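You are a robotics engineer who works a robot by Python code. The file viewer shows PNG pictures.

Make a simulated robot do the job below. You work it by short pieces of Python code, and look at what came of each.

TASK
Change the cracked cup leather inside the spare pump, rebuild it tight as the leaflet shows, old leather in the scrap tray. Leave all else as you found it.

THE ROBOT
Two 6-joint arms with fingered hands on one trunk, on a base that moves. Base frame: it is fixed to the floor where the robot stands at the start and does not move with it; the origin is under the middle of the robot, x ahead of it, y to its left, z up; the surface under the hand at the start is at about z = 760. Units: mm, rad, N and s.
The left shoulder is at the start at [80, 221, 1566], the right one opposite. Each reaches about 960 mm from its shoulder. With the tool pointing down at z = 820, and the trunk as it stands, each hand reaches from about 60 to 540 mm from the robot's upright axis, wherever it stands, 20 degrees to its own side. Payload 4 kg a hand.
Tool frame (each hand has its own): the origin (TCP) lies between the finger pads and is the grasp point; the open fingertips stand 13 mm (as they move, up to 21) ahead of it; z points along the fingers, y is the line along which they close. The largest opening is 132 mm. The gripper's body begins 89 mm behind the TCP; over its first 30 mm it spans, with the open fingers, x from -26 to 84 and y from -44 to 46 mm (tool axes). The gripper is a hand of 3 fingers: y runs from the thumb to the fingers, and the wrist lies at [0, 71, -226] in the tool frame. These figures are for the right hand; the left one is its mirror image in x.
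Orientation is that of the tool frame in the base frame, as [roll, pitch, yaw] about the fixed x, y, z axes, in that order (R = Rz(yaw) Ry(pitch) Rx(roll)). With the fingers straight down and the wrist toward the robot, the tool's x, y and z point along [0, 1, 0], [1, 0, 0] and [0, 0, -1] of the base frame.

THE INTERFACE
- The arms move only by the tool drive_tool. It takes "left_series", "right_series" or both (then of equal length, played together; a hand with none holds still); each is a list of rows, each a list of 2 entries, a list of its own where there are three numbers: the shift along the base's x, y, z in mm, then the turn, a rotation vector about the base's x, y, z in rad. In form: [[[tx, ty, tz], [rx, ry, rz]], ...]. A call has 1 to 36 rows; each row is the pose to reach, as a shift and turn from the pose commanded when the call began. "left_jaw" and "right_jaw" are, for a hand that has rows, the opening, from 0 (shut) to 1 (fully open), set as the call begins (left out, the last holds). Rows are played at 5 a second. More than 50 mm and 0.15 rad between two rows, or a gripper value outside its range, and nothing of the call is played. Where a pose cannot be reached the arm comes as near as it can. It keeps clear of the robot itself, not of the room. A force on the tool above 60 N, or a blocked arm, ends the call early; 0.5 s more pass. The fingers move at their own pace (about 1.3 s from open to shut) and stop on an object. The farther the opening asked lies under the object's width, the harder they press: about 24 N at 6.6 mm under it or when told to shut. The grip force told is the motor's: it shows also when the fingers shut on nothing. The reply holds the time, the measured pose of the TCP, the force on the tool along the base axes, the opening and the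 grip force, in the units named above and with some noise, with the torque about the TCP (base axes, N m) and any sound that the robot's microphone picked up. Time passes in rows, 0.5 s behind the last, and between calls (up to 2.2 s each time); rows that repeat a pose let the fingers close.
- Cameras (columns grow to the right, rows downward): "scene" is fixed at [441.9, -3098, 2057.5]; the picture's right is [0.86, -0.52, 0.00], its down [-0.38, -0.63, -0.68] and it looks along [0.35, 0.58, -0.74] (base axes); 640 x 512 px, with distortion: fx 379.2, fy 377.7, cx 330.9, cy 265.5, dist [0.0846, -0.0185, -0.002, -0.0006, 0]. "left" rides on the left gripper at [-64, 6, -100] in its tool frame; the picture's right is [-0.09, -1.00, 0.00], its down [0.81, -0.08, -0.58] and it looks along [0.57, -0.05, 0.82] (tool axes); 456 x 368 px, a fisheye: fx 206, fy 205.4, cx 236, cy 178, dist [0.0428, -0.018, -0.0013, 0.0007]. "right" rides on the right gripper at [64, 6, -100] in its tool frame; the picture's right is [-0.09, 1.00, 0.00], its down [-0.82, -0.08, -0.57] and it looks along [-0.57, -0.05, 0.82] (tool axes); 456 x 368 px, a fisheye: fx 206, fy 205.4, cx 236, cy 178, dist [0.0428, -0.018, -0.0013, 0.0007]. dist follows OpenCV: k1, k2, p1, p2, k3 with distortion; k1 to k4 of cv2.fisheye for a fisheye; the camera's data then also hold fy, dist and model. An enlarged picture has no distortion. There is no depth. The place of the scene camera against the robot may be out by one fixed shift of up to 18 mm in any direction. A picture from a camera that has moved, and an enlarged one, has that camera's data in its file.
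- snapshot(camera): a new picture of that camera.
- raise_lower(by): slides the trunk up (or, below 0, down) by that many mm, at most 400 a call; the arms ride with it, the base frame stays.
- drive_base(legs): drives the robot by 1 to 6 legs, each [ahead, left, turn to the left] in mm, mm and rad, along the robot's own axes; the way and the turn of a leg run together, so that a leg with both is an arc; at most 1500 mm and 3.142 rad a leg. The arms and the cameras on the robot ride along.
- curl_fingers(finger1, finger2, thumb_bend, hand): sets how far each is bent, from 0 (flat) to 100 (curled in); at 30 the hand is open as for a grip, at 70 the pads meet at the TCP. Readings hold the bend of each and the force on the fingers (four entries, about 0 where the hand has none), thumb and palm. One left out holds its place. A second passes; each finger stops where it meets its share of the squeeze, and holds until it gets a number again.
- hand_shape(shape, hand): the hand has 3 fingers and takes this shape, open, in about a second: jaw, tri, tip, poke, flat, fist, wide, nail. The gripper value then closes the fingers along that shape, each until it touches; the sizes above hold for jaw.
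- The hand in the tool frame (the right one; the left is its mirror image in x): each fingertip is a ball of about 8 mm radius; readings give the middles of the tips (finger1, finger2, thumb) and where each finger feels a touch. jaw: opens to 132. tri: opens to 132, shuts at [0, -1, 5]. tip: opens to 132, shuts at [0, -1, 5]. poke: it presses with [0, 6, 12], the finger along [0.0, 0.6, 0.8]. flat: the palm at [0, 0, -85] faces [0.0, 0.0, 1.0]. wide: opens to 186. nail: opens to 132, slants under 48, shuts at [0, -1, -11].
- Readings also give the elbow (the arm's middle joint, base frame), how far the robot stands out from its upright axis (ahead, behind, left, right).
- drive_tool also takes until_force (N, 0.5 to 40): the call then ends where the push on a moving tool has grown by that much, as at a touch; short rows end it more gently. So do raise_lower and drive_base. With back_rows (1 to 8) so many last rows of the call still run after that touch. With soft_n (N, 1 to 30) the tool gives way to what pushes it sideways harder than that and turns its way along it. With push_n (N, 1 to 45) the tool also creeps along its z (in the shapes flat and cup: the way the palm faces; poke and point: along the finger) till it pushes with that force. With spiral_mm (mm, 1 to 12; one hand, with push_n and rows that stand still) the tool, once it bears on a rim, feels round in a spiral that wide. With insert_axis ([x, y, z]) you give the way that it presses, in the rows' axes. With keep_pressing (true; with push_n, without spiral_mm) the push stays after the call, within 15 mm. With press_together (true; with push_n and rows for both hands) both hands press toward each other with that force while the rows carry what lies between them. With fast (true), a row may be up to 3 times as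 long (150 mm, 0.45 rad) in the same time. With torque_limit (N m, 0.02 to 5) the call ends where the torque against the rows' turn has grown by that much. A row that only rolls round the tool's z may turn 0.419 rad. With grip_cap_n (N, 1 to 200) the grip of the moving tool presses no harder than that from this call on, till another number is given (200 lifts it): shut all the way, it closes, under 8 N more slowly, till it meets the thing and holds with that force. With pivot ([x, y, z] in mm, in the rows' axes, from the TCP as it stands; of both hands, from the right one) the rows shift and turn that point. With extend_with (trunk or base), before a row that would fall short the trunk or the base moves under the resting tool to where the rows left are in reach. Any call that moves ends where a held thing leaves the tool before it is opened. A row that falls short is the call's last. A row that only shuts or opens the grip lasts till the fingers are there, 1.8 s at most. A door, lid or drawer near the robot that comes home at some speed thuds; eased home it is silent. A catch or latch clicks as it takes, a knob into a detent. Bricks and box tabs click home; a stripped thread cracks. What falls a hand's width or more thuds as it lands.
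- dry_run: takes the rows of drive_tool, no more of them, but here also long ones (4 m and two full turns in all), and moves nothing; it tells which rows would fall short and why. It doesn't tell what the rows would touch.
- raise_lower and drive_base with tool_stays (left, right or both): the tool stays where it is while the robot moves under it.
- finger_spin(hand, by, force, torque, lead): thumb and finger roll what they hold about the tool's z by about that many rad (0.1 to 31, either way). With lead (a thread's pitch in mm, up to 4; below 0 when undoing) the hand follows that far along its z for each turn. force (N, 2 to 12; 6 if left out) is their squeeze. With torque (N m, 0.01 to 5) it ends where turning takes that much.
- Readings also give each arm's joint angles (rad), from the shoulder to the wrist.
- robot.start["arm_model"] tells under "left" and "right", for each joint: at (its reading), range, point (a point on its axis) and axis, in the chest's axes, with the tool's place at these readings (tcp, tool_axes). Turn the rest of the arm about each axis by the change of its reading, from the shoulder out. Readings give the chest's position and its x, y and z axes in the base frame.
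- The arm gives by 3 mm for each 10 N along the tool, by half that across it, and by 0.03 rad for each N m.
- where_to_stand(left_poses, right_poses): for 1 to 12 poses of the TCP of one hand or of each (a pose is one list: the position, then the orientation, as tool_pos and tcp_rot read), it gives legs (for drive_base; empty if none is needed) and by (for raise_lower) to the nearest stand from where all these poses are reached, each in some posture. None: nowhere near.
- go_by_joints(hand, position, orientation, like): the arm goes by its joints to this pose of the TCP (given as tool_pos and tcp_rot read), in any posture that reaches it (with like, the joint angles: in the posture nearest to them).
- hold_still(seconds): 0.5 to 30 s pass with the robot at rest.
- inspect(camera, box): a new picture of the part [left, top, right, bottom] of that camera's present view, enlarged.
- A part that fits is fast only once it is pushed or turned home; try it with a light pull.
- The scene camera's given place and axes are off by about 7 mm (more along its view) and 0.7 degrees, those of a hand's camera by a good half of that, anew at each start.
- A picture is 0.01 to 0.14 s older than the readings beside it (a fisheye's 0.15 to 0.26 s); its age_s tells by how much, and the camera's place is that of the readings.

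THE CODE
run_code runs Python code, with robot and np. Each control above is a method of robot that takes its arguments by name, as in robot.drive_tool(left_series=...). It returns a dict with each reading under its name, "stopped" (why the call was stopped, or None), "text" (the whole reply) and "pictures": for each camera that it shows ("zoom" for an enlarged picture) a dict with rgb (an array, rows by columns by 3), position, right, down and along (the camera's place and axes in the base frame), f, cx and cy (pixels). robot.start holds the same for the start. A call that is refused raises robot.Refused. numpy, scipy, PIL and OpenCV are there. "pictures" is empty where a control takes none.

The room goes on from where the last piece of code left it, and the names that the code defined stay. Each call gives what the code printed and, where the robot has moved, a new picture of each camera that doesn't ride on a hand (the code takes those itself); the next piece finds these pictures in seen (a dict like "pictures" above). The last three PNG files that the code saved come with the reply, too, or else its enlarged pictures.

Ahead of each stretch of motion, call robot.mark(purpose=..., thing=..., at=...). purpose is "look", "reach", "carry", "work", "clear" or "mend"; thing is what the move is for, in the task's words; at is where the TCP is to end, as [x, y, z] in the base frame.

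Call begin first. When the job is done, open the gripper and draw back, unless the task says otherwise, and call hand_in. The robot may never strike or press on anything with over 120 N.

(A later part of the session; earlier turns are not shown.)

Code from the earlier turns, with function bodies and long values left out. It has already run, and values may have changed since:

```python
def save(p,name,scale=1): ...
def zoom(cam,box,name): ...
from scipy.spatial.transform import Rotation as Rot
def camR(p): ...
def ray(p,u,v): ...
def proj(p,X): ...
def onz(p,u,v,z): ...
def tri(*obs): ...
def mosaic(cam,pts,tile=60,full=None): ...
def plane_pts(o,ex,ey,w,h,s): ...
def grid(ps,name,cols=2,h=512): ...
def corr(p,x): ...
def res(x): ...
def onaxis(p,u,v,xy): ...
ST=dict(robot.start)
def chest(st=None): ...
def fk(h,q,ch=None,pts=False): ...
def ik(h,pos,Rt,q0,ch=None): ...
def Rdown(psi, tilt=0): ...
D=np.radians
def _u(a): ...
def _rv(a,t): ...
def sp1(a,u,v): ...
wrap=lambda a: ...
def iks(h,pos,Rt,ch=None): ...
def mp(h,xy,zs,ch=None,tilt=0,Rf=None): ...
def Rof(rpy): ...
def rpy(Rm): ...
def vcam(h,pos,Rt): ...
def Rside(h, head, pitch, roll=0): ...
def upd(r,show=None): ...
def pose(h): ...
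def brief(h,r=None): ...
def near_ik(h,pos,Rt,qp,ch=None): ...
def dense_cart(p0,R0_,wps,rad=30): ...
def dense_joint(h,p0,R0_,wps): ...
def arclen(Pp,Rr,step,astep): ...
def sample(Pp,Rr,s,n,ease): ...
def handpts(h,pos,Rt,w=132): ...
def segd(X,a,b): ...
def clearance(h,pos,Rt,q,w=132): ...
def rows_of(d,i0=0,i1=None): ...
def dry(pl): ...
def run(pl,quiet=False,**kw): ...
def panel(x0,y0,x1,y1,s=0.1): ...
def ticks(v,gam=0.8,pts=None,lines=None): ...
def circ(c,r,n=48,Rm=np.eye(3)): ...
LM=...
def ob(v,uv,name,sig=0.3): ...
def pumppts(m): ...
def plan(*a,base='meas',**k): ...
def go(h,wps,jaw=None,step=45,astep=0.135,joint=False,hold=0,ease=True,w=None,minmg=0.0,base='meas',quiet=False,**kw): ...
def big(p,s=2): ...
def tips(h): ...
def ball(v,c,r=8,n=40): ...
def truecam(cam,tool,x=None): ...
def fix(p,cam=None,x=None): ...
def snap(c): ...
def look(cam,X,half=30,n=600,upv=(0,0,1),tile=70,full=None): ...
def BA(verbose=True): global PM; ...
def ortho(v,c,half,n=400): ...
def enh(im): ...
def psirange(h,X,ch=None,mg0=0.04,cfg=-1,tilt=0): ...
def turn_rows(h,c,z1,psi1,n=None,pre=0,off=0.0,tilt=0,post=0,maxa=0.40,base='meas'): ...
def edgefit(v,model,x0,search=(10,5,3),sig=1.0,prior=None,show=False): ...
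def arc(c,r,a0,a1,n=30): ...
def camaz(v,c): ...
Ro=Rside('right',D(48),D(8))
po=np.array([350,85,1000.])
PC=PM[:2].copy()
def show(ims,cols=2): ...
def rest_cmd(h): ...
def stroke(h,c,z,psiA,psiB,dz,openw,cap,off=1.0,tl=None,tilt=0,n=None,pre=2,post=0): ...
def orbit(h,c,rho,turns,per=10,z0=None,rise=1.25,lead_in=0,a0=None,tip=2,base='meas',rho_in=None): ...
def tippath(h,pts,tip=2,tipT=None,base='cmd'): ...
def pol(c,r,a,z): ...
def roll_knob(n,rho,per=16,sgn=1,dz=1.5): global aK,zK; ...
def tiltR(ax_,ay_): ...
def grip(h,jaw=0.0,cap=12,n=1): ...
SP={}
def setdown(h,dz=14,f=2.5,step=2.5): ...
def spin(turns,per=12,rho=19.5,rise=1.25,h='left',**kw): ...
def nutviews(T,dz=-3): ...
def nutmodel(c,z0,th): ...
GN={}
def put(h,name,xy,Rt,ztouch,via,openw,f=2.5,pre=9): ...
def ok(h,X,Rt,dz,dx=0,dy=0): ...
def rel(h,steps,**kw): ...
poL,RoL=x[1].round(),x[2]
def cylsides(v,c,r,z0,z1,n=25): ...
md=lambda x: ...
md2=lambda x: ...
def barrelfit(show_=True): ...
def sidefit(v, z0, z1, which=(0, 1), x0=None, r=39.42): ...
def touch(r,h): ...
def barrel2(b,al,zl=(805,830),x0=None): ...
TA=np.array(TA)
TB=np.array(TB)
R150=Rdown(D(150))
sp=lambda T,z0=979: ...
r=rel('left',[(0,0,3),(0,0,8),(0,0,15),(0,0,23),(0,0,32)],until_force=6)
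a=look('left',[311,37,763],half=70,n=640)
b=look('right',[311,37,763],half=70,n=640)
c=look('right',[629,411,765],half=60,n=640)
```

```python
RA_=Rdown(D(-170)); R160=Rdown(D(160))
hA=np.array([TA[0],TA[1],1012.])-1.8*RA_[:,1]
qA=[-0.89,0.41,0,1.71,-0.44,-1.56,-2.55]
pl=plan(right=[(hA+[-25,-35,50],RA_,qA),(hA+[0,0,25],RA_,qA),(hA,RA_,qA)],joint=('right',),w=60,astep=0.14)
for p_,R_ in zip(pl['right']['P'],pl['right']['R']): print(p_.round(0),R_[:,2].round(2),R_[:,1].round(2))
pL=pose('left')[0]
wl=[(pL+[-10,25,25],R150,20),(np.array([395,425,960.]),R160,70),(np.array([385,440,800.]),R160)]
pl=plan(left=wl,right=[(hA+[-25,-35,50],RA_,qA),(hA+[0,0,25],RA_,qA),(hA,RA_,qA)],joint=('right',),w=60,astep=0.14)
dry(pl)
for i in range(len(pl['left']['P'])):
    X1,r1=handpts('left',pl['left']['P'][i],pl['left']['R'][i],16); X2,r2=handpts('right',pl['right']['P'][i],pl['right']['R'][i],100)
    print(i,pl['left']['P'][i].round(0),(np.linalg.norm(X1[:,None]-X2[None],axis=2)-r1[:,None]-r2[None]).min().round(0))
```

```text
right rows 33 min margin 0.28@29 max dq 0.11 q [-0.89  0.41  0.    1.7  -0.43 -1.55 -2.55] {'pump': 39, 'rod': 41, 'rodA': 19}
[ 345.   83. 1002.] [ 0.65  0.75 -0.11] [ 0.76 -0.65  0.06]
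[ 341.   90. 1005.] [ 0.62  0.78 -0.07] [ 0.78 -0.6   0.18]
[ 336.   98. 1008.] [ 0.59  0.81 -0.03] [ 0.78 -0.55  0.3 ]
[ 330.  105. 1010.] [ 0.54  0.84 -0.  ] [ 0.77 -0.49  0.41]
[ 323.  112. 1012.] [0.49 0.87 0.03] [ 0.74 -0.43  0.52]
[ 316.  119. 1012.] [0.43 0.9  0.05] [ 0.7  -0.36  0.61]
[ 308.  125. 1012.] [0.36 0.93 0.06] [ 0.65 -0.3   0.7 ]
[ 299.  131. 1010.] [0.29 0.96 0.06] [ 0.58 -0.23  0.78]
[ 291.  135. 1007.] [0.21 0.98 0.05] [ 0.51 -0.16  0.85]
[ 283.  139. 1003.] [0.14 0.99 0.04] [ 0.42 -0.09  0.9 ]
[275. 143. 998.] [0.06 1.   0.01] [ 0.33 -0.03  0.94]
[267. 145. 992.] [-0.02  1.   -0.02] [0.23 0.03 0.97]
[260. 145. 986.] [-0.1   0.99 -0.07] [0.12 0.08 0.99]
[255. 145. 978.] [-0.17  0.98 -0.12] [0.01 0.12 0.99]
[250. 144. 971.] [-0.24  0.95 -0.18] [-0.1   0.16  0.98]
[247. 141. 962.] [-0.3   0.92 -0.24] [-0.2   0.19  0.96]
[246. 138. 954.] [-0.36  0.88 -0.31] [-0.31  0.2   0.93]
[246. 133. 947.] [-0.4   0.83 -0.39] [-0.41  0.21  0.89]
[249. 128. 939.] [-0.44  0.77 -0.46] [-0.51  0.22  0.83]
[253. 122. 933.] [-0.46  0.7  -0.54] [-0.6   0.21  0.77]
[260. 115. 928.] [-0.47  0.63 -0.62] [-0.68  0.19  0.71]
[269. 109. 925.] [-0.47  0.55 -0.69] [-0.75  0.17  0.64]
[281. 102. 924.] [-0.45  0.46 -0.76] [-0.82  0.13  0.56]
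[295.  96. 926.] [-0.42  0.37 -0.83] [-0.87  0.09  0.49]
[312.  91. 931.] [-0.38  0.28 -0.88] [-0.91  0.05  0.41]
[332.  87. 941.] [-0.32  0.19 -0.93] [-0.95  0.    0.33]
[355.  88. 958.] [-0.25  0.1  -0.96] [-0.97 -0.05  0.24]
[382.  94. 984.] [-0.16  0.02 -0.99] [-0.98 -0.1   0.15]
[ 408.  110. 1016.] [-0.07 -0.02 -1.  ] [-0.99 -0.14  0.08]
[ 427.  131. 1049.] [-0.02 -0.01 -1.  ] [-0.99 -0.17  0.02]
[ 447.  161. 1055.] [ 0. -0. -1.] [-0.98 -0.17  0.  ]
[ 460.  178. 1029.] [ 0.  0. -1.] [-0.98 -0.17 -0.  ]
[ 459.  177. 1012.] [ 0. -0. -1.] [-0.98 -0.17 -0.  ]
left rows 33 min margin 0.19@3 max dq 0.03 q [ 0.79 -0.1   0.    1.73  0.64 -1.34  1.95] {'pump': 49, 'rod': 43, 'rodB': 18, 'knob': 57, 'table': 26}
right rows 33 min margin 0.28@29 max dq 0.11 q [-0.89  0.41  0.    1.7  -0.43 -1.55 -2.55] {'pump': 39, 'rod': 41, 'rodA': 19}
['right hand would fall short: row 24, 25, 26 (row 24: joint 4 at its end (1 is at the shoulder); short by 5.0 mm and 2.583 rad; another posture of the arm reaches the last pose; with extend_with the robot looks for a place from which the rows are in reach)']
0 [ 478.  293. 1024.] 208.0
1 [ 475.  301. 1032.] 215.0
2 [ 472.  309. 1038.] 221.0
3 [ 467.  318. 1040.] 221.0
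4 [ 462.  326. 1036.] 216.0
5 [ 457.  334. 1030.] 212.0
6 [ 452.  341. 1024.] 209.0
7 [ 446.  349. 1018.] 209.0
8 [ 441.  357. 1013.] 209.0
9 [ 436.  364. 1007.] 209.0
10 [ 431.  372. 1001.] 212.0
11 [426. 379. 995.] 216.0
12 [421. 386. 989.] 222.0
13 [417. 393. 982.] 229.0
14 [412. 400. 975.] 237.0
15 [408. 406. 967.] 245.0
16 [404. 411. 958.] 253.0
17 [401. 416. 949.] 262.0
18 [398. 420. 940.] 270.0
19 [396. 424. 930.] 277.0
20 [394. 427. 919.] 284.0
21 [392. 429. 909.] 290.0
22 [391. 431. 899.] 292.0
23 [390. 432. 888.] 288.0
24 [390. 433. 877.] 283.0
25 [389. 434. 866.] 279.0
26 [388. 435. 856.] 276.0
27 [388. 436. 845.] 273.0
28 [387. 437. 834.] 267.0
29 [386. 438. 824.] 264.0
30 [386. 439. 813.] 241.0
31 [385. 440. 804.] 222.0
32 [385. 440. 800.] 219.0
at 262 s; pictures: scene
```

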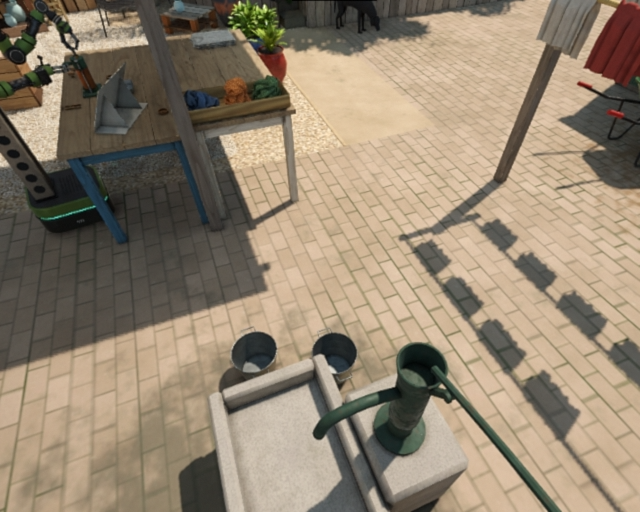

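```python
RA_=Rdown(D(-48))
hA=np.array([TA[0],TA[1],1008.])-1.8*RA_[:,1]
wr=[(hA-45*RA_[:,0]+[0,0,12],Rside('right',D(42),D(76)),25),(hA,RA_)]
pl=plan(left=wl,right=wr,w=40,astep=0.14)
dry(pl)
for i in range(len(pl['left']['P'])):
    X1,r1=handpts('left',pl['left']['P'][i],pl['left']['R'][i],16); X2,r2=handpts('right',pl['right']['P'][i],pl['right']['R'][i],60)
    print(i,pl['left']['P'][i].round(0),pl['right']['P'][i].round(0),(np.linalg.norm(X1[:,None]-X2[None],axis=2)-r1[:,None]-r2[None]).min().round(0))
```

```text
left rows 12 min margin 0.19@1 max dq 0.09 q [ 0.79 -0.1   0.    1.73  0.64 -1.34  1.95] {'pump': 57, 'rod': 46, 'rodB': 16, 'knob': 56, 'table': 26}
right rows 12 min margin 0.06@11 max dq 0.27 q [-0.68  0.54  0.    1.48  0.76 -1.94  1.84] {'pump': 28, 'rod': 26, 'rodA': 7, 'spout': 48}
['every row is in reach']
0 [ 475.  301. 1032.] [ 352.   83. 1001.] 211.0
1 [ 462.  327. 1036.] [ 361.   91. 1003.] 214.0
2 [ 447.  349. 1019.] [ 369.   99. 1005.] 215.0
3 [ 432.  371. 1001.] [ 377.  107. 1008.] 217.0
4 [417. 392. 983.] [ 385.  114. 1010.] 216.0
5 [405. 410. 959.] [ 394.  122. 1012.] 214.0
6 [396. 423. 932.] [ 402.  129. 1014.] 211.0
7 [392. 430. 901.] [ 410.  137. 1017.] 207.0
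8 [389. 433. 870.] [ 419.  145. 1019.] 204.0
9 [387. 436. 838.] [ 434.  158. 1016.] 199.0
10 [386. 439. 813.] [ 448.  171. 1011.] 196.0
11 [385. 440. 800.] [ 456.  178. 1008.] 195.0
at 262 s; pictures: scene
```

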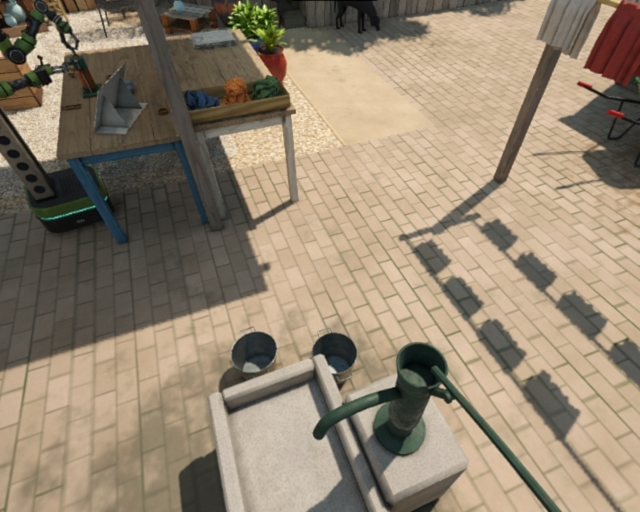

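```python
wl=[(pL+[-2,5,24],R150,15),(np.array([395,425,975.]),R160,80),(np.array([385,440,786.]),R160)]
pl=plan(left=wl,right=wr,w=40,astep=0.14)
robot.mark(purpose='carry',thing='left spacer (right hand reaches for the right spacer)',at=[385.,440.,775.])
r=run(pl,right_jaw=38/132)
r=setdown('left',16,f=2.0); touch(r,'left')
a=look('left',pose('left')[0]+[0,0,-8],half=36,n=640,upv=-pose('left')[1][:,0]); b=look('right',[TA[0],TA[1],990],half=36,n=640,upv=pose('right')[1][:,0])
show([ticks(a),ticks(b,pts=[TA],lines=sp(TA)+[ball(b,t) for t in tips('right')])],2); brief('right')
```

```text
left rows 12 min margin 0.21@1 max dq 0.09 q [ 0.79 -0.1   0.    1.68  0.65 -1.31  1.92] {'rod': 41, 'rodB': 12, 'knob': 55, 'table': 12}
right rows 12 min margin 0.06@11 max dq 0.27 q [-0.68  0.54  0.    1.48  0.76 -1.94  1.84] {'pump': 28, 'rod': 26, 'rodA': 7, 'spout': 48}
left t 265.8 pos [386.4 441.4 785.7] rpy [ 179.7    0.  -110.4] F [0.3, 0.0, 0.1] T [-0.03, -0.05, -0.02] w 15.8 gf 6.1 ff [2.2, 2.0, 0.0, 0.0, 3.8, 0.1] | stopped: None
   ["left joints allow a turn about the tool's z of: [1.047, -0.873]", "right joints allow a turn about the tool's z of: [1.222, 0.0]", 'stops so far: 2, the hardest at 91 N']
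right t 265.8 pos [ 458.3  177.5 1006. ] rpy [-179.8    0.2   41.9] F [0.4, -0.7, -0.2] T [0.02, 0.02, 0.01] w 37.8 gf 0.0 ff [0.0, 0.1, 0.1, 0.0, 0.1, 0.0] | stopped: None
   ["left joints allow a turn about the tool's z of: [1.047, -0.873]", "right joints allow a turn about the tool's z of: [1.222, 0.0]", 'stops so far: 2, the hardest at 91 N']
left t 267.8 pos [385.6 439.7 774.4] rpy [ 179.7    0.  -110.4] F [-0.1, 0.1, 0.6] T [-0.02, 0.01, -0.01] w 15.9 gf 5.7 ff [2.4, 2.4, 0.0, 0.0, 4.1, 0.0] | stopped: stopped in row 7 (left hand): the force on the tool changed by as much as was asked; the commanded pose now lies on the row's line, as far along as the tool got
   ["left joints allow a turn about the tool's z of: [1.222, -0.873]", 'stops so far: 2, the hardest at 91 N', "stopped in row 7 (left hand): the force on the tool changed by as much as was asked; the commanded pose now lies on the row's line, as far along as the tool got"]
   tips [[-11.6, 14.7, 5.4], [12.0, 13.5, 5.4], [-0.5, -14.7, 3.9]] ['left_touch: [[-7.0, 10.7, 5.6], [7.0, 8.7, 5.9], [-0.1, -7.6, 3.4]]']
right t 267.8 pos [ 458.3  177.6 1006. ] rpy [-179.8    0.2   41.9] F [0.1, -0.1, -0.7] T [-0.01, 0.01, 0.01] w 37.8 gf 0.1 ff [0.1, 0.0, 0.0, 0.1, 0.0, 0.0] | stopped: stopped in row 7 (left hand): the force on the tool changed by as much as was asked; the commanded pose now lies on the row's line, as far along as the tool got
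at 268 s; pictures: scene, s057.png
```

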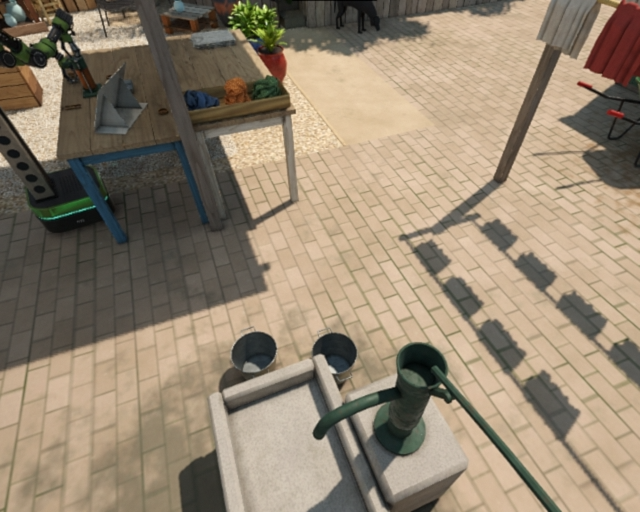

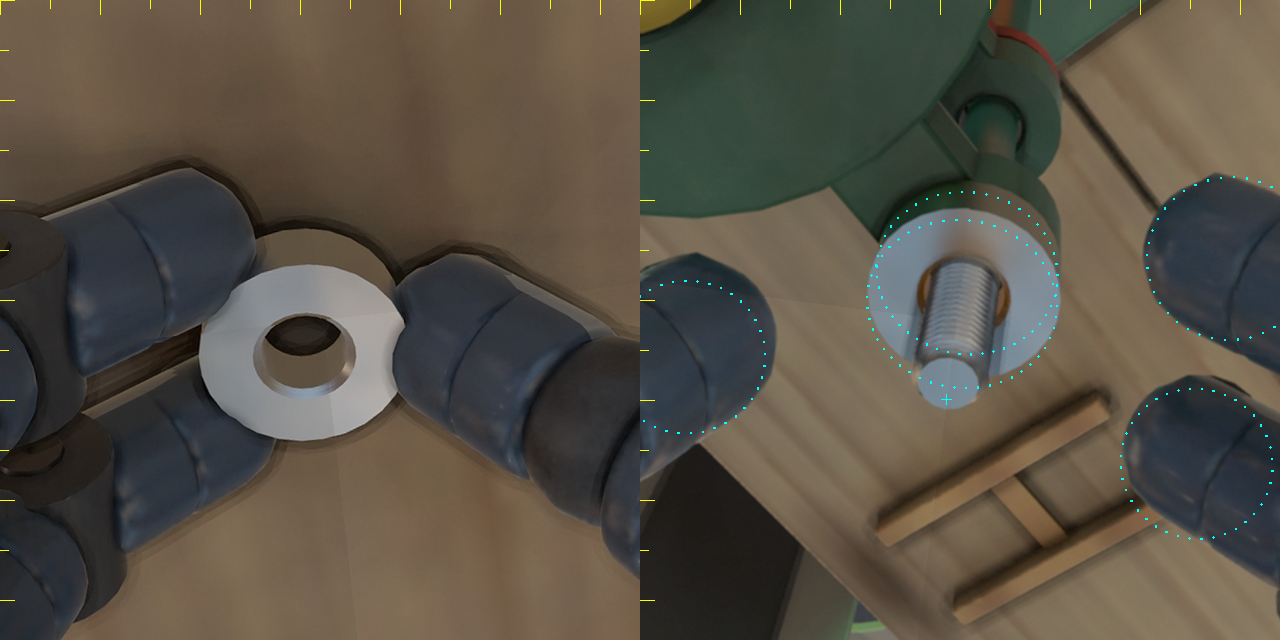

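```python
SP['left spacer']=pose('left')
robot.mark(purpose='clear',thing='left spacer',at=[float(x) for x in poL])
r=upd(robot.drive_tool(left_series=[[[0,0,0.5],[0,0,0]]],left_jaw=25/132)); brief('left')
a0=look('left',SP['left spacer'][0]+[0,0,-12],half=36,n=640,upv=-pose('left')[1][:,0])
p_=pose('left')[0]
r=go('left',[(p_+[0,0,70],R160,40),(poL,RoL)],jaw=1.0,grip_cap_n=200)
a=look('left',[TA[0],TA[1],995],half=36,n=640); b=look('right',[TA[0],TA[1],990],half=36,n=640,upv=pose('right')[1][:,0])
show([ticks(a0),ticks(a,pts=[TA],lines=sp(TA)+[ball(a,t) for t in tips('right')]),ticks(b,pts=[TA],lines=sp(TA)+[ball(b,t) for t in tips('right')])],3); brief('right')
```

```text
left t 269.2 pos [384.6 439.9 773.9] rpy [ 179.7    0.  -110.4] F [-0.3, 0.5, 1.1] T [0.02, -0.01, 0.0] w 26.2 gf 0.0 ff [0.1, 0.0, 0.1, 0.0, 0.0, 0.0] | stopped: None
left rows 9 min margin 0.48@8 max dq 0.12 q [ 1.06 -0.23  0.    2.09  1.33 -1.34  2.01] {'table': 22}
left t 271.9 pos [415.7 420.5 984.4] rpy [-138.8   -5.8 -101.6] F [-0.1, 0.6, 0.5] T [0.01, 0.0, 0.02] w 130.3 gf 0.1 ff [0.1, 0.1, 0.0, 0.0, 0.0, 0.0] | stopped: None
   ["left joints allow a turn about the tool's z of: [1.047, -0.698]", 'stops so far: 2, the hardest at 91 N']
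right t 271.9 pos [ 458.3  177.5 1006. ] rpy [-179.8    0.2   41.9] F [-0.2, 0.6, -0.5] T [-0.04, -0.02, 0.02] w 37.8 gf 0.1 ff [0.1, 0.0, 0.0, 0.0, 0.1, 0.1] | stopped: None
at 272 s; pictures: scene, s058.png
```

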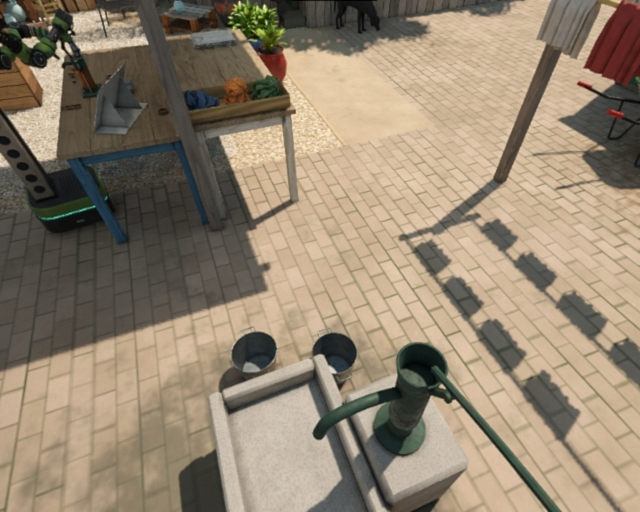

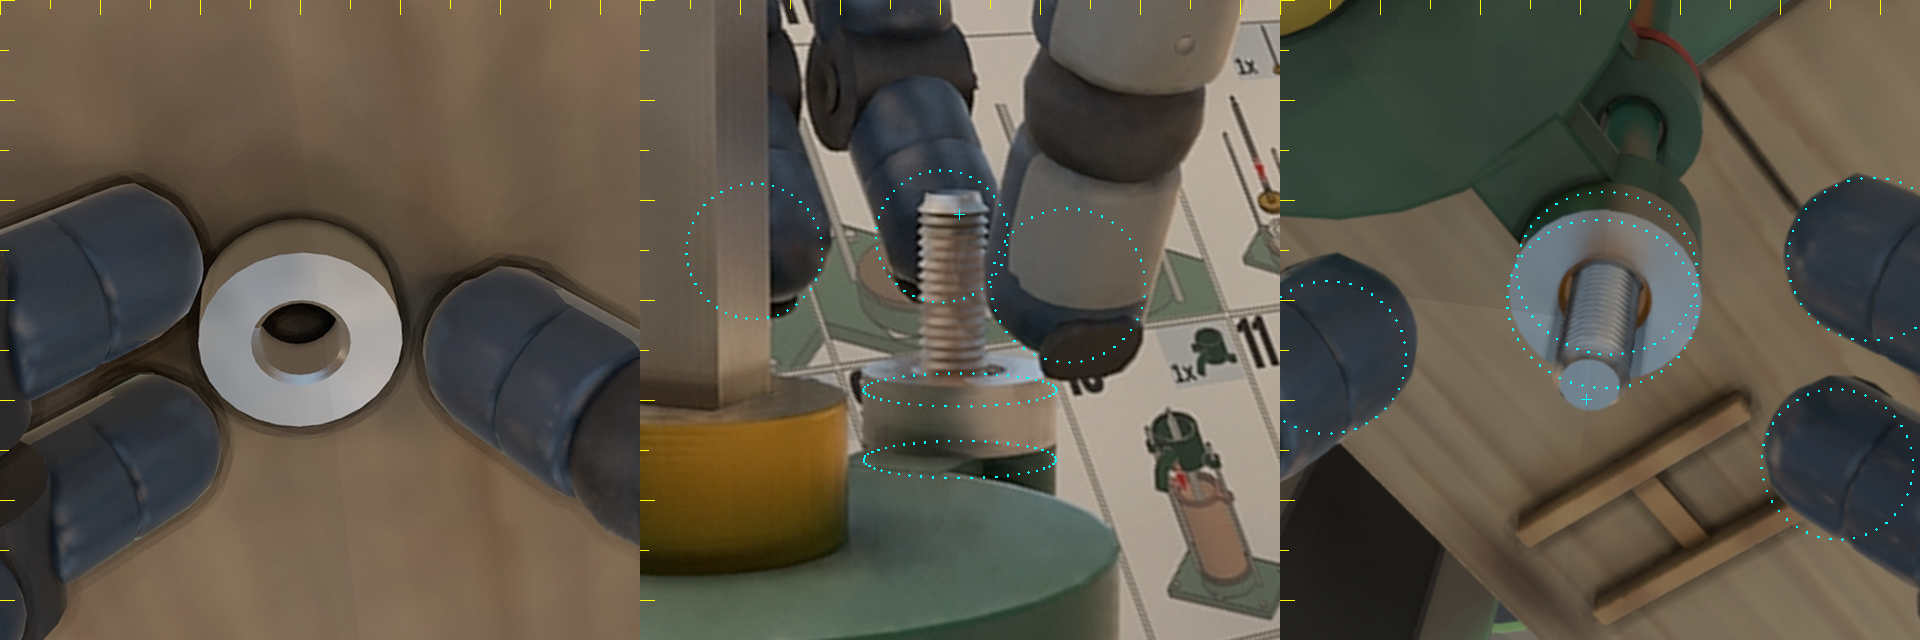

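```python
robot.mark(purpose='reach',thing='right spacer',at=[456.7,179.2,990.])
gA=np.array([456.7,179.2,990.0])
r=go('right',[(gA,RA_)],step=6,until_force=3,jaw=28/132)
a=look('left',[TA[0],TA[1],988],half=30,n=640); b=look('right',[TA[0],TA[1],987],half=36,n=640,upv=pose('right')[1][:,0])
show([ticks(a,pts=[TA],lines=sp(TA)+[ball(a,t) for t in tips('right')]),ticks(b,pts=[TA],lines=sp(TA)+[ball(b,t) for t in tips('right')])],2)
```

```text
right rows 4 min margin 0.07@0 max dq 0.03 q [-0.68  0.53  0.    1.45  0.75 -1.91  1.81] {'pump': 14, 'rod': 23, 'rodA': 2, 'spout': 36}
right t 273.1 pos [458.  177.9 990.9] rpy [-179.8    0.3   41.9] F [0.0, -0.2, 0.8] T [-0.02, 0.04, -0.04] w 28.1 gf 0.2 ff [0.0, 0.0, 0.0, 0.1, 1.0, 0.1] | stopped: None
   ["right joints allow a turn about the tool's z of: [1.222, -0.175]", 'stops so far: 2, the hardest at 91 N']
at 273 s; pictures: scene, s059.png
```

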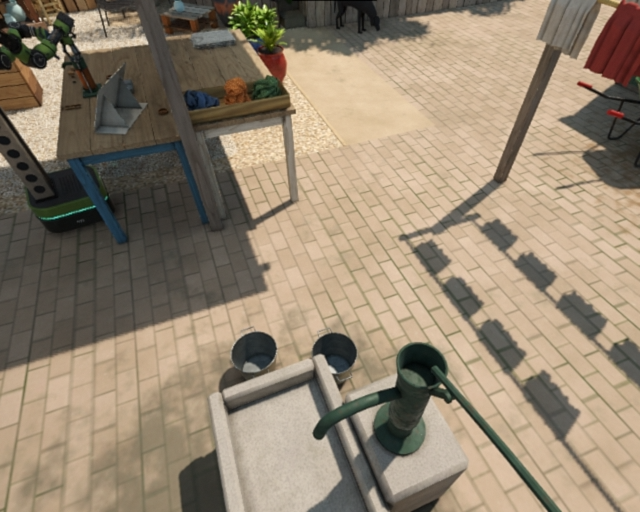

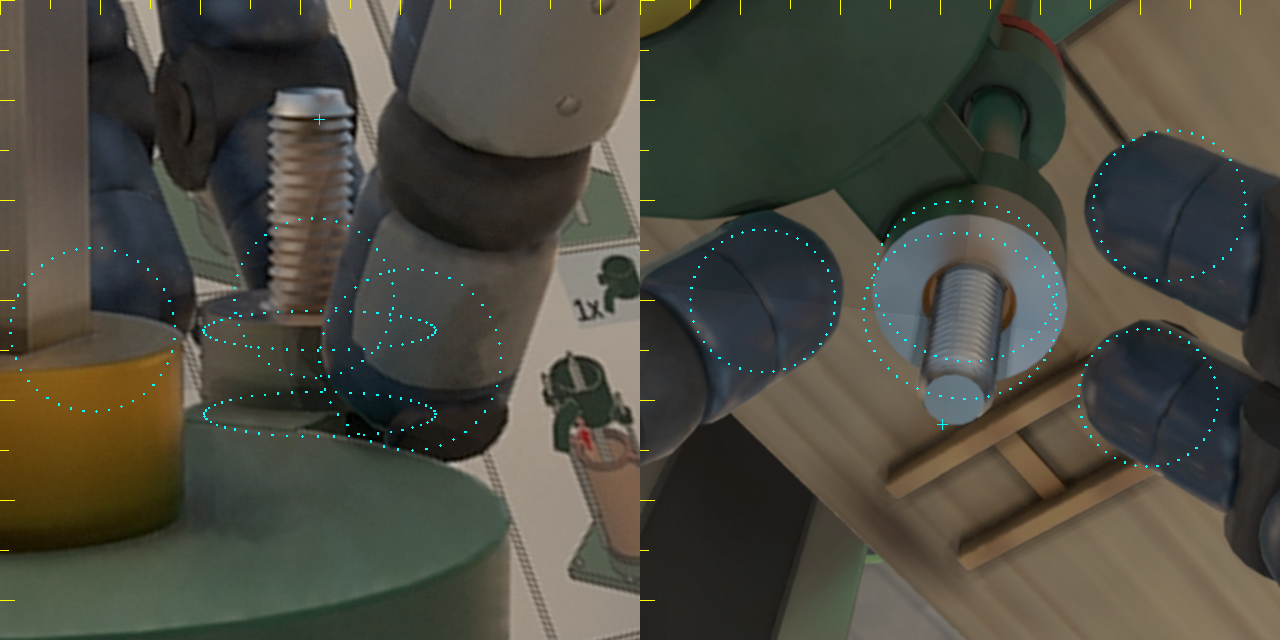

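```python
r=rel('right',[(0,0.3,-0.5),(0,0.5,-1.2),(0,0.5,-1.2),(0,0.5,-1.2),(0,0.5,-1.2)],right_jaw=14/132,grip_cap_n=6); touch(r,'right')
a=look('left',[TA[0],TA[1],988],half=30,n=640); b=look('right',[TA[0],TA[1],987],half=36,n=640,upv=pose('right')[1][:,0])
show([ticks(a),ticks(b)],2)
```

```text
right t 274.9 pos [455.6 180.5 989.8] rpy [-179.8    0.2   41.9] F [-0.6, 0.0, 0.1] T [0.0, 0.0, 0.03] w 16.0 gf 3.9 ff [1.5, 1.8, 0.0, 0.0, 2.9, 0.1] | stopped: None
   ["right joints allow a turn about the tool's z of: [1.222, -0.175]", 'stops so far: 2, the hardest at 91 N']
   ['right_mean force: [0.23, 0.0, 0.29]']
   tips [[12.6, 14.1, 4.8], [-11.6, 16.1, 4.9], [0.1, -14.4, 3.3]] ['right_mean force: [0.23, 0.0, 0.29]', 'right_touch: [[6.1, 11.0, 5.1], [-7.8, 10.1, 5.5], [1.3, -8.2, 4.3]]']
at 275 s; pictures: scene, s060.png
```

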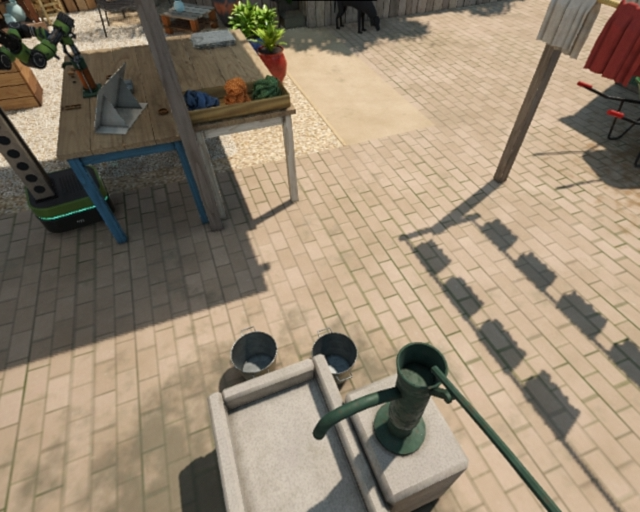

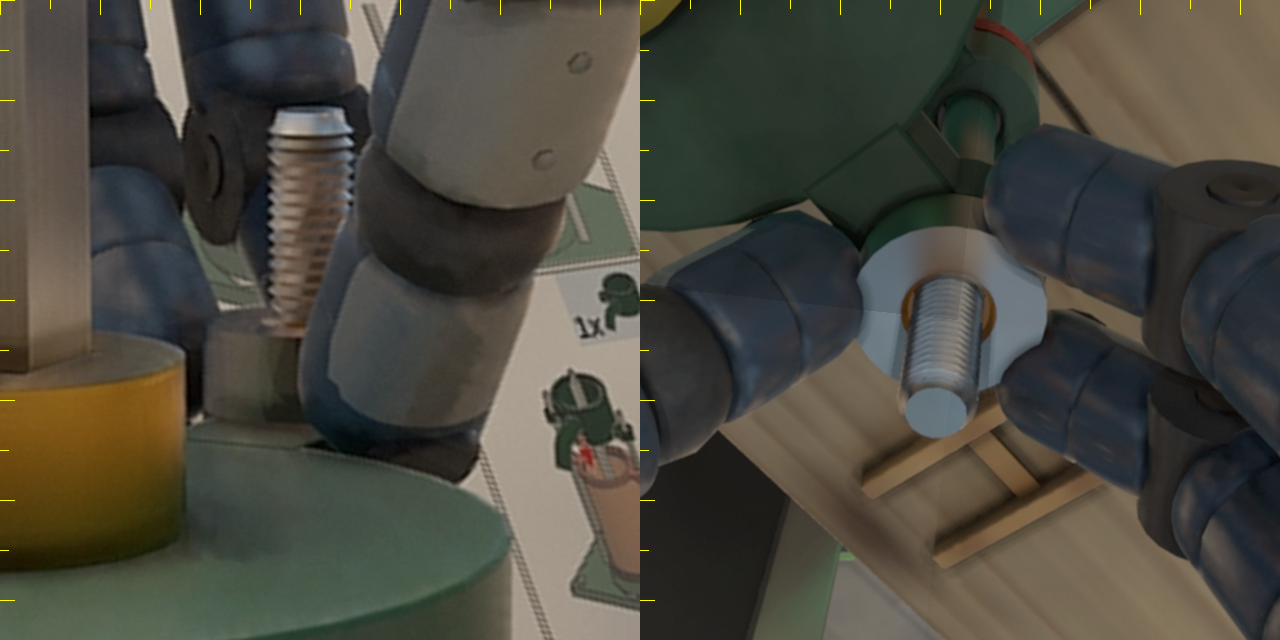

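```python
robot.mark(purpose='carry',thing='right spacer',at=[365.,120.,775.])
GN['spA']=pose('right')
r=rel('right',[(0,0,3),(0,0,8),(0,0,15),(0,0,24),(0,0,34)],until_force=6,right_jaw=10/132); touch(r,'right')
a=look('left',[TA[0],TA[1],1005],half=30,n=640)
assert not r['stopped'] and ST['right_grip_width']>14.5
p_=pose('right')[0]
RA2=Rdown(D(-55))
r=go('right',[(p_+[-40,-30,6],RA2,25),(np.array([368,120,960.]),RA2,50),(np.array([365,120,786.]),RA2)])
r=setdown('right',16,f=2.0); touch(r,'right')
b=look('right',pose('right')[0]+[0,0,-8],half=36,n=640,upv=pose('right')[1][:,0])
show([ticks(a),ticks(b)],2)
```

```text
right t 276.9 pos [ 456.2  177.9 1020.7] rpy [-179.8    0.3   41.9] F [-0.8, 0.0, -0.2] T [0.02, 0.0, 0.03] w 16.0 gf 4.6 ff [1.4, 1.8, 0.1, 0.0, 2.7, 0.0] | stopped: None
   ["right joints allow a turn about the tool's z of: [1.222, 0.0]", 'stops so far: 2, the hardest at 91 N']
   tips [[12.6, 14.1, 4.8], [-11.6, 16.1, 4.9], [0.1, -14.4, 3.3]] ['right_touch: [[5.8, 10.8, 4.1], [-7.5, 10.1, 5.1], [0.5, -7.9, 4.0]]']
right rows 9 min margin 0.04@0 max dq 0.15 q [-0.71  0.15  0.    1.41  0.7  -1.5   1.64] {'pump': 30, 'rod': 45, 'rodA': 5, 'spout': 53, 'table': 12}
right t 279.2 pos [366.7 121.5 788.4] rpy [179.9  -0.2  35.4] F [0.5, 0.0, -0.1] T [0.0, -0.03, -0.02] w 15.1 gf 4.3 ff [1.9, 2.2, 0.0, 0.0, 3.4, 0.0] | stopped: None
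   ["right joints allow a turn about the tool's z of: [1.222, -0.873]", 'stops so far: 2, the hardest at 91 N']
right t 281.4 pos [364.6 122.3 773.5] rpy [180.   -0.2  35.4] F [0.5, 0.2, -0.1] T [0.03, 0.0, 0.02] w 15.3 gf 4.9 ff [2.2, 2.4, 0.0, 0.0, 4.0, 0.0] | stopped: stopped in row 7 (right hand): the force on the tool changed by as much as was asked; the commanded pose now lies on the row's line, as far along as the tool got
   ["right joints allow a turn about the tool's z of: [1.222, -1.047]", 'stops so far: 2, the hardest at 91 N', "stopped in row 7 (right hand): the force on the tool changed by as much as was asked; the commanded pose now lies on the row's line, as far along as the tool got"]
   tips [[11.6, 13.8, 4.3], [-11.7, 15.0, 4.8], [0.5, -15.8, 3.8]] ['right_touch: [[5.5, 9.1, 5.0], [-7.9, 9.7, 5.1], [0.4, -8.6, 4.2]]']
at 281 s; pictures: scene, s061.png
```

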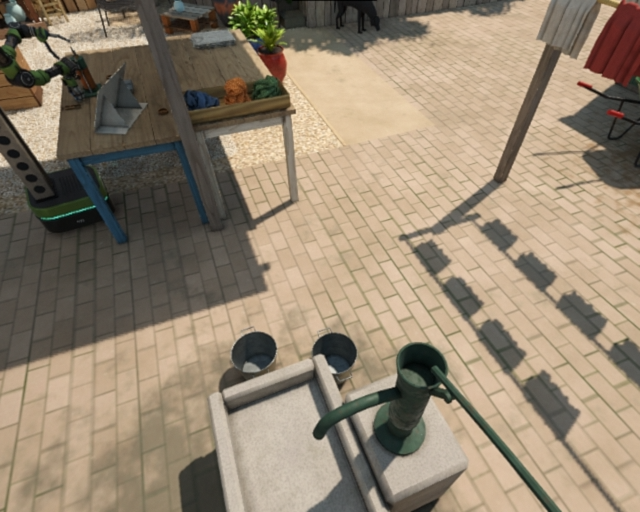

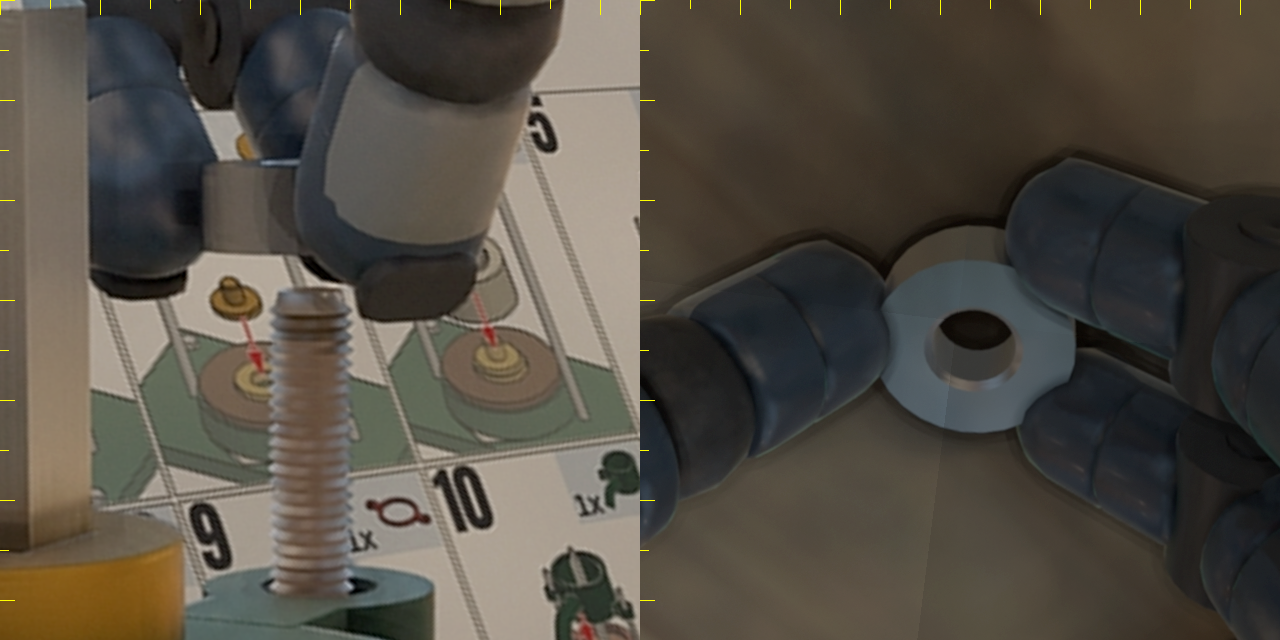

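```python
SP['right spacer']=pose('right')
robot.mark(purpose='clear',thing='right spacer',at=[float(x) for x in po])
r=upd(robot.drive_tool(right_series=[[[0,0,0.5],[0,0,0]]],right_jaw=25/132)); brief('right')
a0=look('right',SP['right spacer'][0]+[0,0,-12],half=36,n=640,upv=pose('right')[1][:,0])
p_=pose('right')[0]
hC=np.array([PC[0],PC[1],1003.])
wl=[(hC+[5,70,32],Rot.from_matrix([pose('left')[1],R150]).mean([0.15,0.85]).as_matrix(),35),(hC+[0,0,22],R150,12),(hC,R150)]
wr=[(p_+[-3,-3,70],RA2,40),(po,Ro)]
pl=plan(left=wl,right=wr,w=108)
for i in range(len(pl['left']['P'])):
    X1,r1=handpts('left',pl['left']['P'][i],pl['left']['R'][i],110); X2,r2=handpts('right',pl['right']['P'][i],pl['right']['R'][i],132)
    print(i,pl['left']['P'][i].round(0),pl['right']['P'][i].round(0),(np.linalg.norm(X1[:,None]-X2[None],axis=2)-r1[:,None]-r2[None]).min().round(0),{k:round(v) for k,v in clearance('right',pl['right']['P'][i],pl['right']['R'][i],np.array(ST['right_joint angles']),132).items() if v<30})
show([ticks(a0)],1)
```

```text
right t 282.4 pos [364.4 122.1 773.7] rpy [179.8  -0.3  35.4] F [0.3, 0.0, -0.1] T [0.01, -0.03, -0.02] w 23.1 gf 0.1 ff [0.0, 0.1, 0.0, 0.0, 0.3, 0.0] | stopped: None
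left rows 14 min margin 0.28@7 max dq 0.09 q [ 0.15  0.01  0.    2.24  0.41 -1.66  2.63] {'pump': 35, 'rod': 22, 'rodA': 49, 'rodB': 34, 'spout': 36}
right rows 14 min margin 0.41@1 max dq 0.20 q [-0.49 -0.49  0.    2.06  1.45 -1.06  0.15] {'pump': 30, 'rodA': 12, 'spout': 57, 'table': 23}
0 [418. 413. 986.] [363. 121. 797.] 231.0 {'rodA': 12, 'table': 23}
1 [424. 401. 991.] [362. 119. 839.] 218.0 {'rodA': 17}
2 [430. 389. 997.] [360. 115. 861.] 214.0 {}
3 [ 436.  376. 1002.] [359. 112. 875.] 213.0 {}
4 [ 442.  364. 1008.] [358. 109. 889.] 213.0 {}
5 [ 448.  352. 1013.] [357. 106. 902.] 209.0 {}
6 [ 454.  340. 1019.] [356. 103. 915.] 205.0 {}
7 [ 460.  327. 1024.] [355. 101. 928.] 201.0 {}
8 [ 466.  314. 1030.] [354.  98. 942.] 197.0 {}
9 [ 470.  293. 1032.] [353.  95. 955.] 185.0 {}
10 [ 469.  269. 1030.] [352.  92. 969.] 167.0 {}
11 [ 468.  245. 1027.] [351.  89. 983.] 149.0 {}
12 [ 467.  234. 1013.] [350.  86. 994.] 141.0 {}
13 [ 467.  234. 1003.] [ 350.   85. 1000.] 140.0 {}
at 282 s; pictures: scene, s062.png
```

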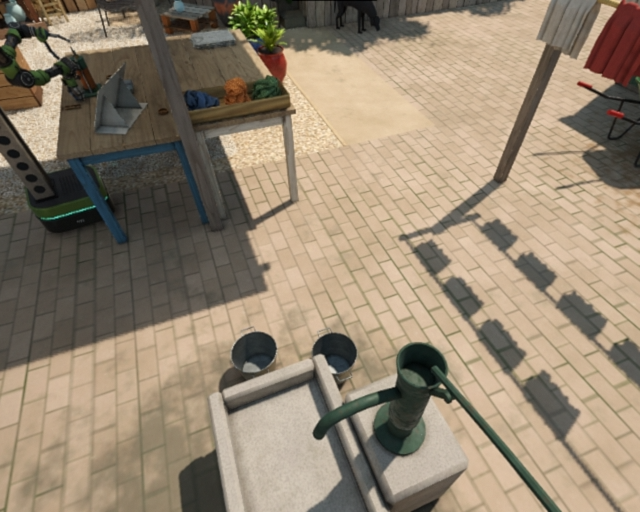

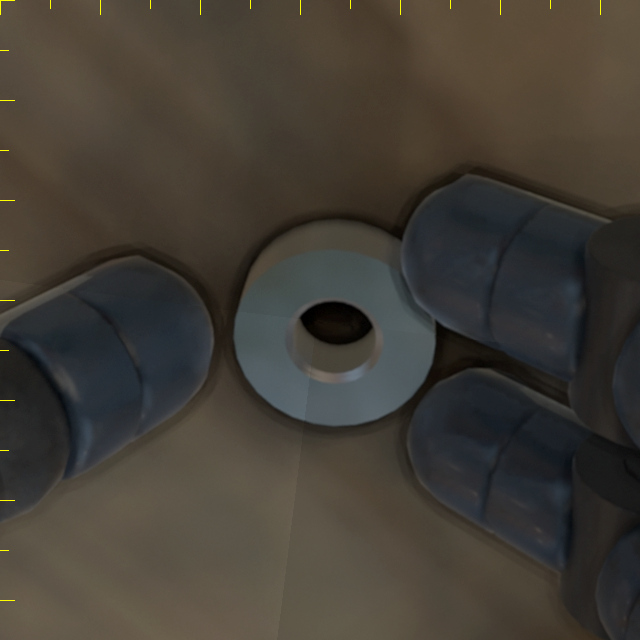

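```python
robot.mark(purpose='reach',thing='cap',at=[float(PC[0]),float(PC[1]),980.])
r=run(pl,left_jaw=102/132,right_jaw=1.0,grip_cap_n=200)
upd(robot.hold_still(seconds=0.5)); brief('left')
C3=lambda z:np.array([PC[0],PC[1],z])
a=look('right',C3(985),half=70,n=800); b=look('left',C3(979),half=75,n=800,upv=-pose('left')[1][:,0])
cm=[circ(C3(979),41,90),circ(C3(994),14.75)]
show([ticks(a,pts=[TA,TB],lines=cm+[ball(a,t) for t in tips('left')]),ticks(b,pts=[TA,TB],lines=cm+[ball(b,t) for t in tips('left')])],2)
```

```text
left t 286.2 pos [ 466.7  232.9 1003.6] rpy [ 180.     0.  -119.9] F [-0.1, -0.2, 0.3] T [-0.02, -0.02, 0.0] w 102.7 gf 0.0 ff [0.1, 0.0, 0.0, 0.0, 0.0, 0.0] | stopped: None
   ["left joints allow a turn about the tool's z of: [0.698, -0.349]", "right joints allow a turn about the tool's z of: [1.222, -4.538]", 'stops so far: 2, the hardest at 91 N']
right t 286.2 pos [ 349.    83.3 1001.8] rpy [-176.8  -81.8   44.7] F [-0.6, 0.5, -0.5] T [0.03, 0.01, -0.02] w 131.7 gf 0.2 ff [0.0, 0.1, 0.1, 0.1, 0.0, 0.1] | stopped: None
   ["left joints allow a turn about the tool's z of: [0.698, -0.349]", "right joints allow a turn about the tool's z of: [1.222, -4.538]", 'stops so far: 2, the hardest at 91 N']
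left t 286.7 pos [ 466.9  233.4 1003.9] rpy [ 180.     0.  -119.9] F [0.6, 1.0, 0.1] T [-0.03, -0.01, 0.01] w 102.7 gf 0.1 ff [0.0, 0.0, 0.0, 0.1, 0.0, 0.0] | stopped: None
at 287 s; pictures: scene, s063.png
```

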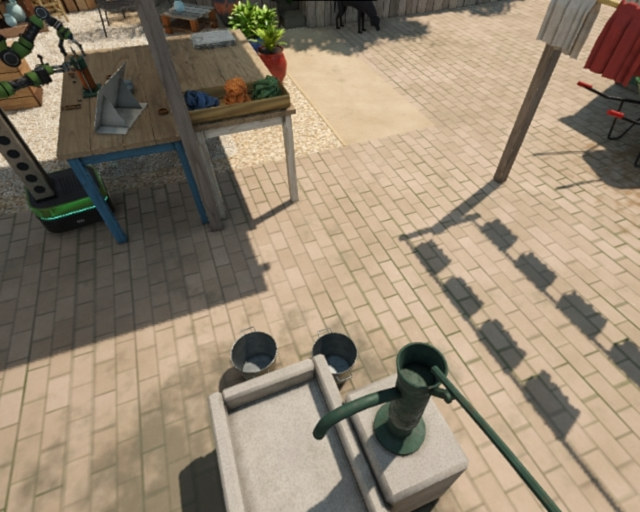

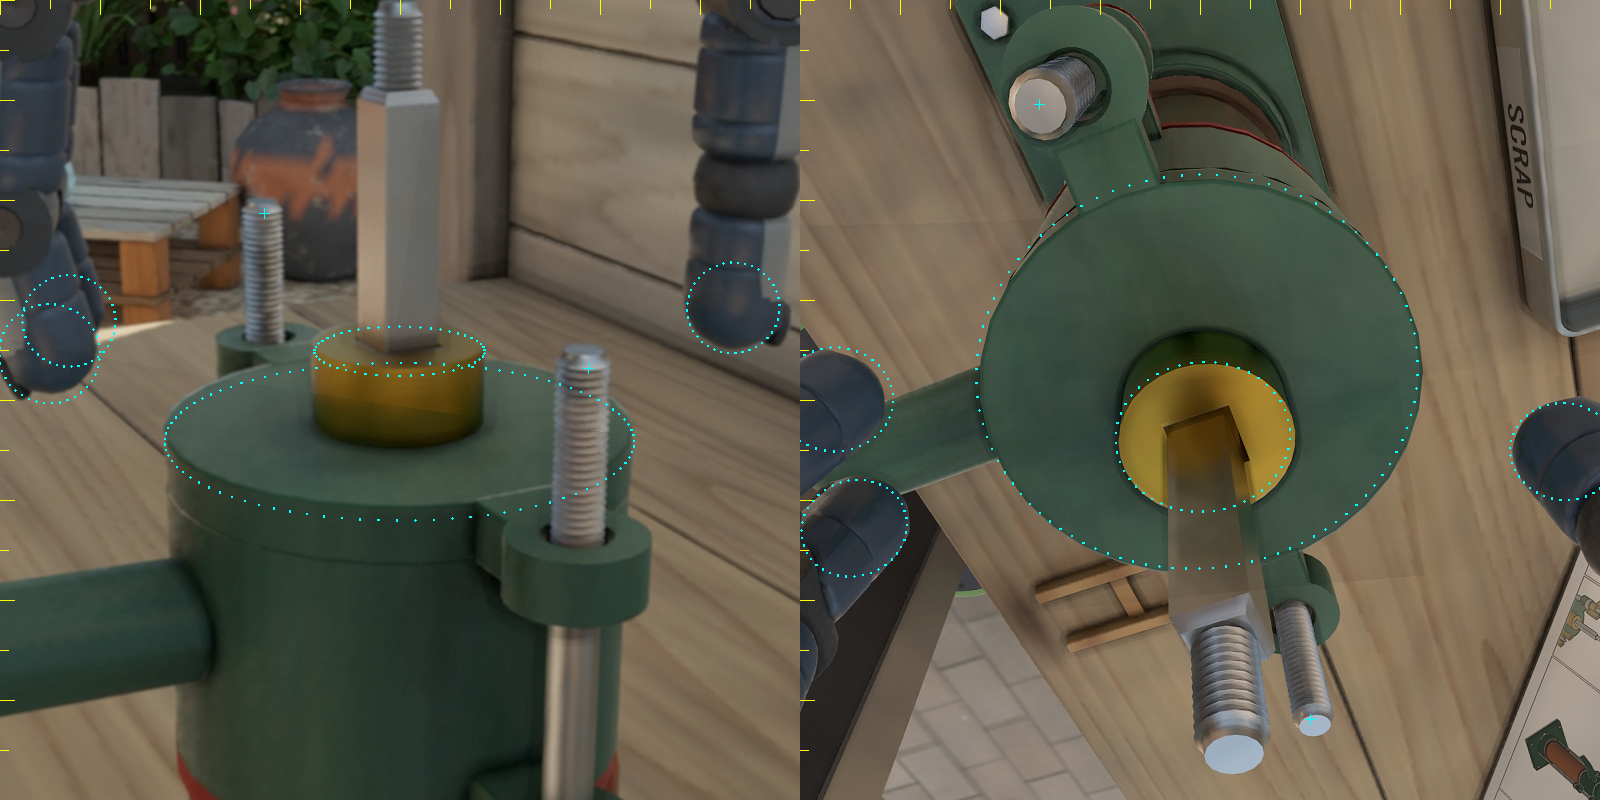

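```python
r=go('left',[(np.array([467.1,233.7,980.6]),R150)],step=8,until_force=4,jaw=92/132,hold=1)
a=look('right',C3(975),half=66,n=800); b=look('left',C3(979),half=75,n=800,upv=-pose('left')[1][:,0])
show([ticks(a,pts=[TA,TB],lines=cm+[ball(a,t) for t in tips('left')]),ticks(b,pts=[TA,TB],lines=cm+[ball(b,t) for t in tips('left')])],2)
```

```text
left rows 6 min margin 0.34@0 max dq 0.02 q [ 0.15 -0.02  0.    2.19  0.41 -1.59  2.6 ] {'pump': 14, 'rod': 0, 'rodA': 44, 'rodB': 34, 'spout': 12}
left t 288.2 pos [467.6 233.8 981.9] rpy [ 180.     0.  -119.9] F [-0.3, -1.0, 0.3] T [-0.01, 0.04, 0.0] w 90.3 gf 0.1 ff [0.0, 0.1, 0.0, 0.0, 0.0, 0.1] | stopped: None
   ["left joints allow a turn about the tool's z of: [0.698, -0.349]", 'stops so far: 2, the hardest at 91 N']
at 288 s; pictures: scene, s064.png
```

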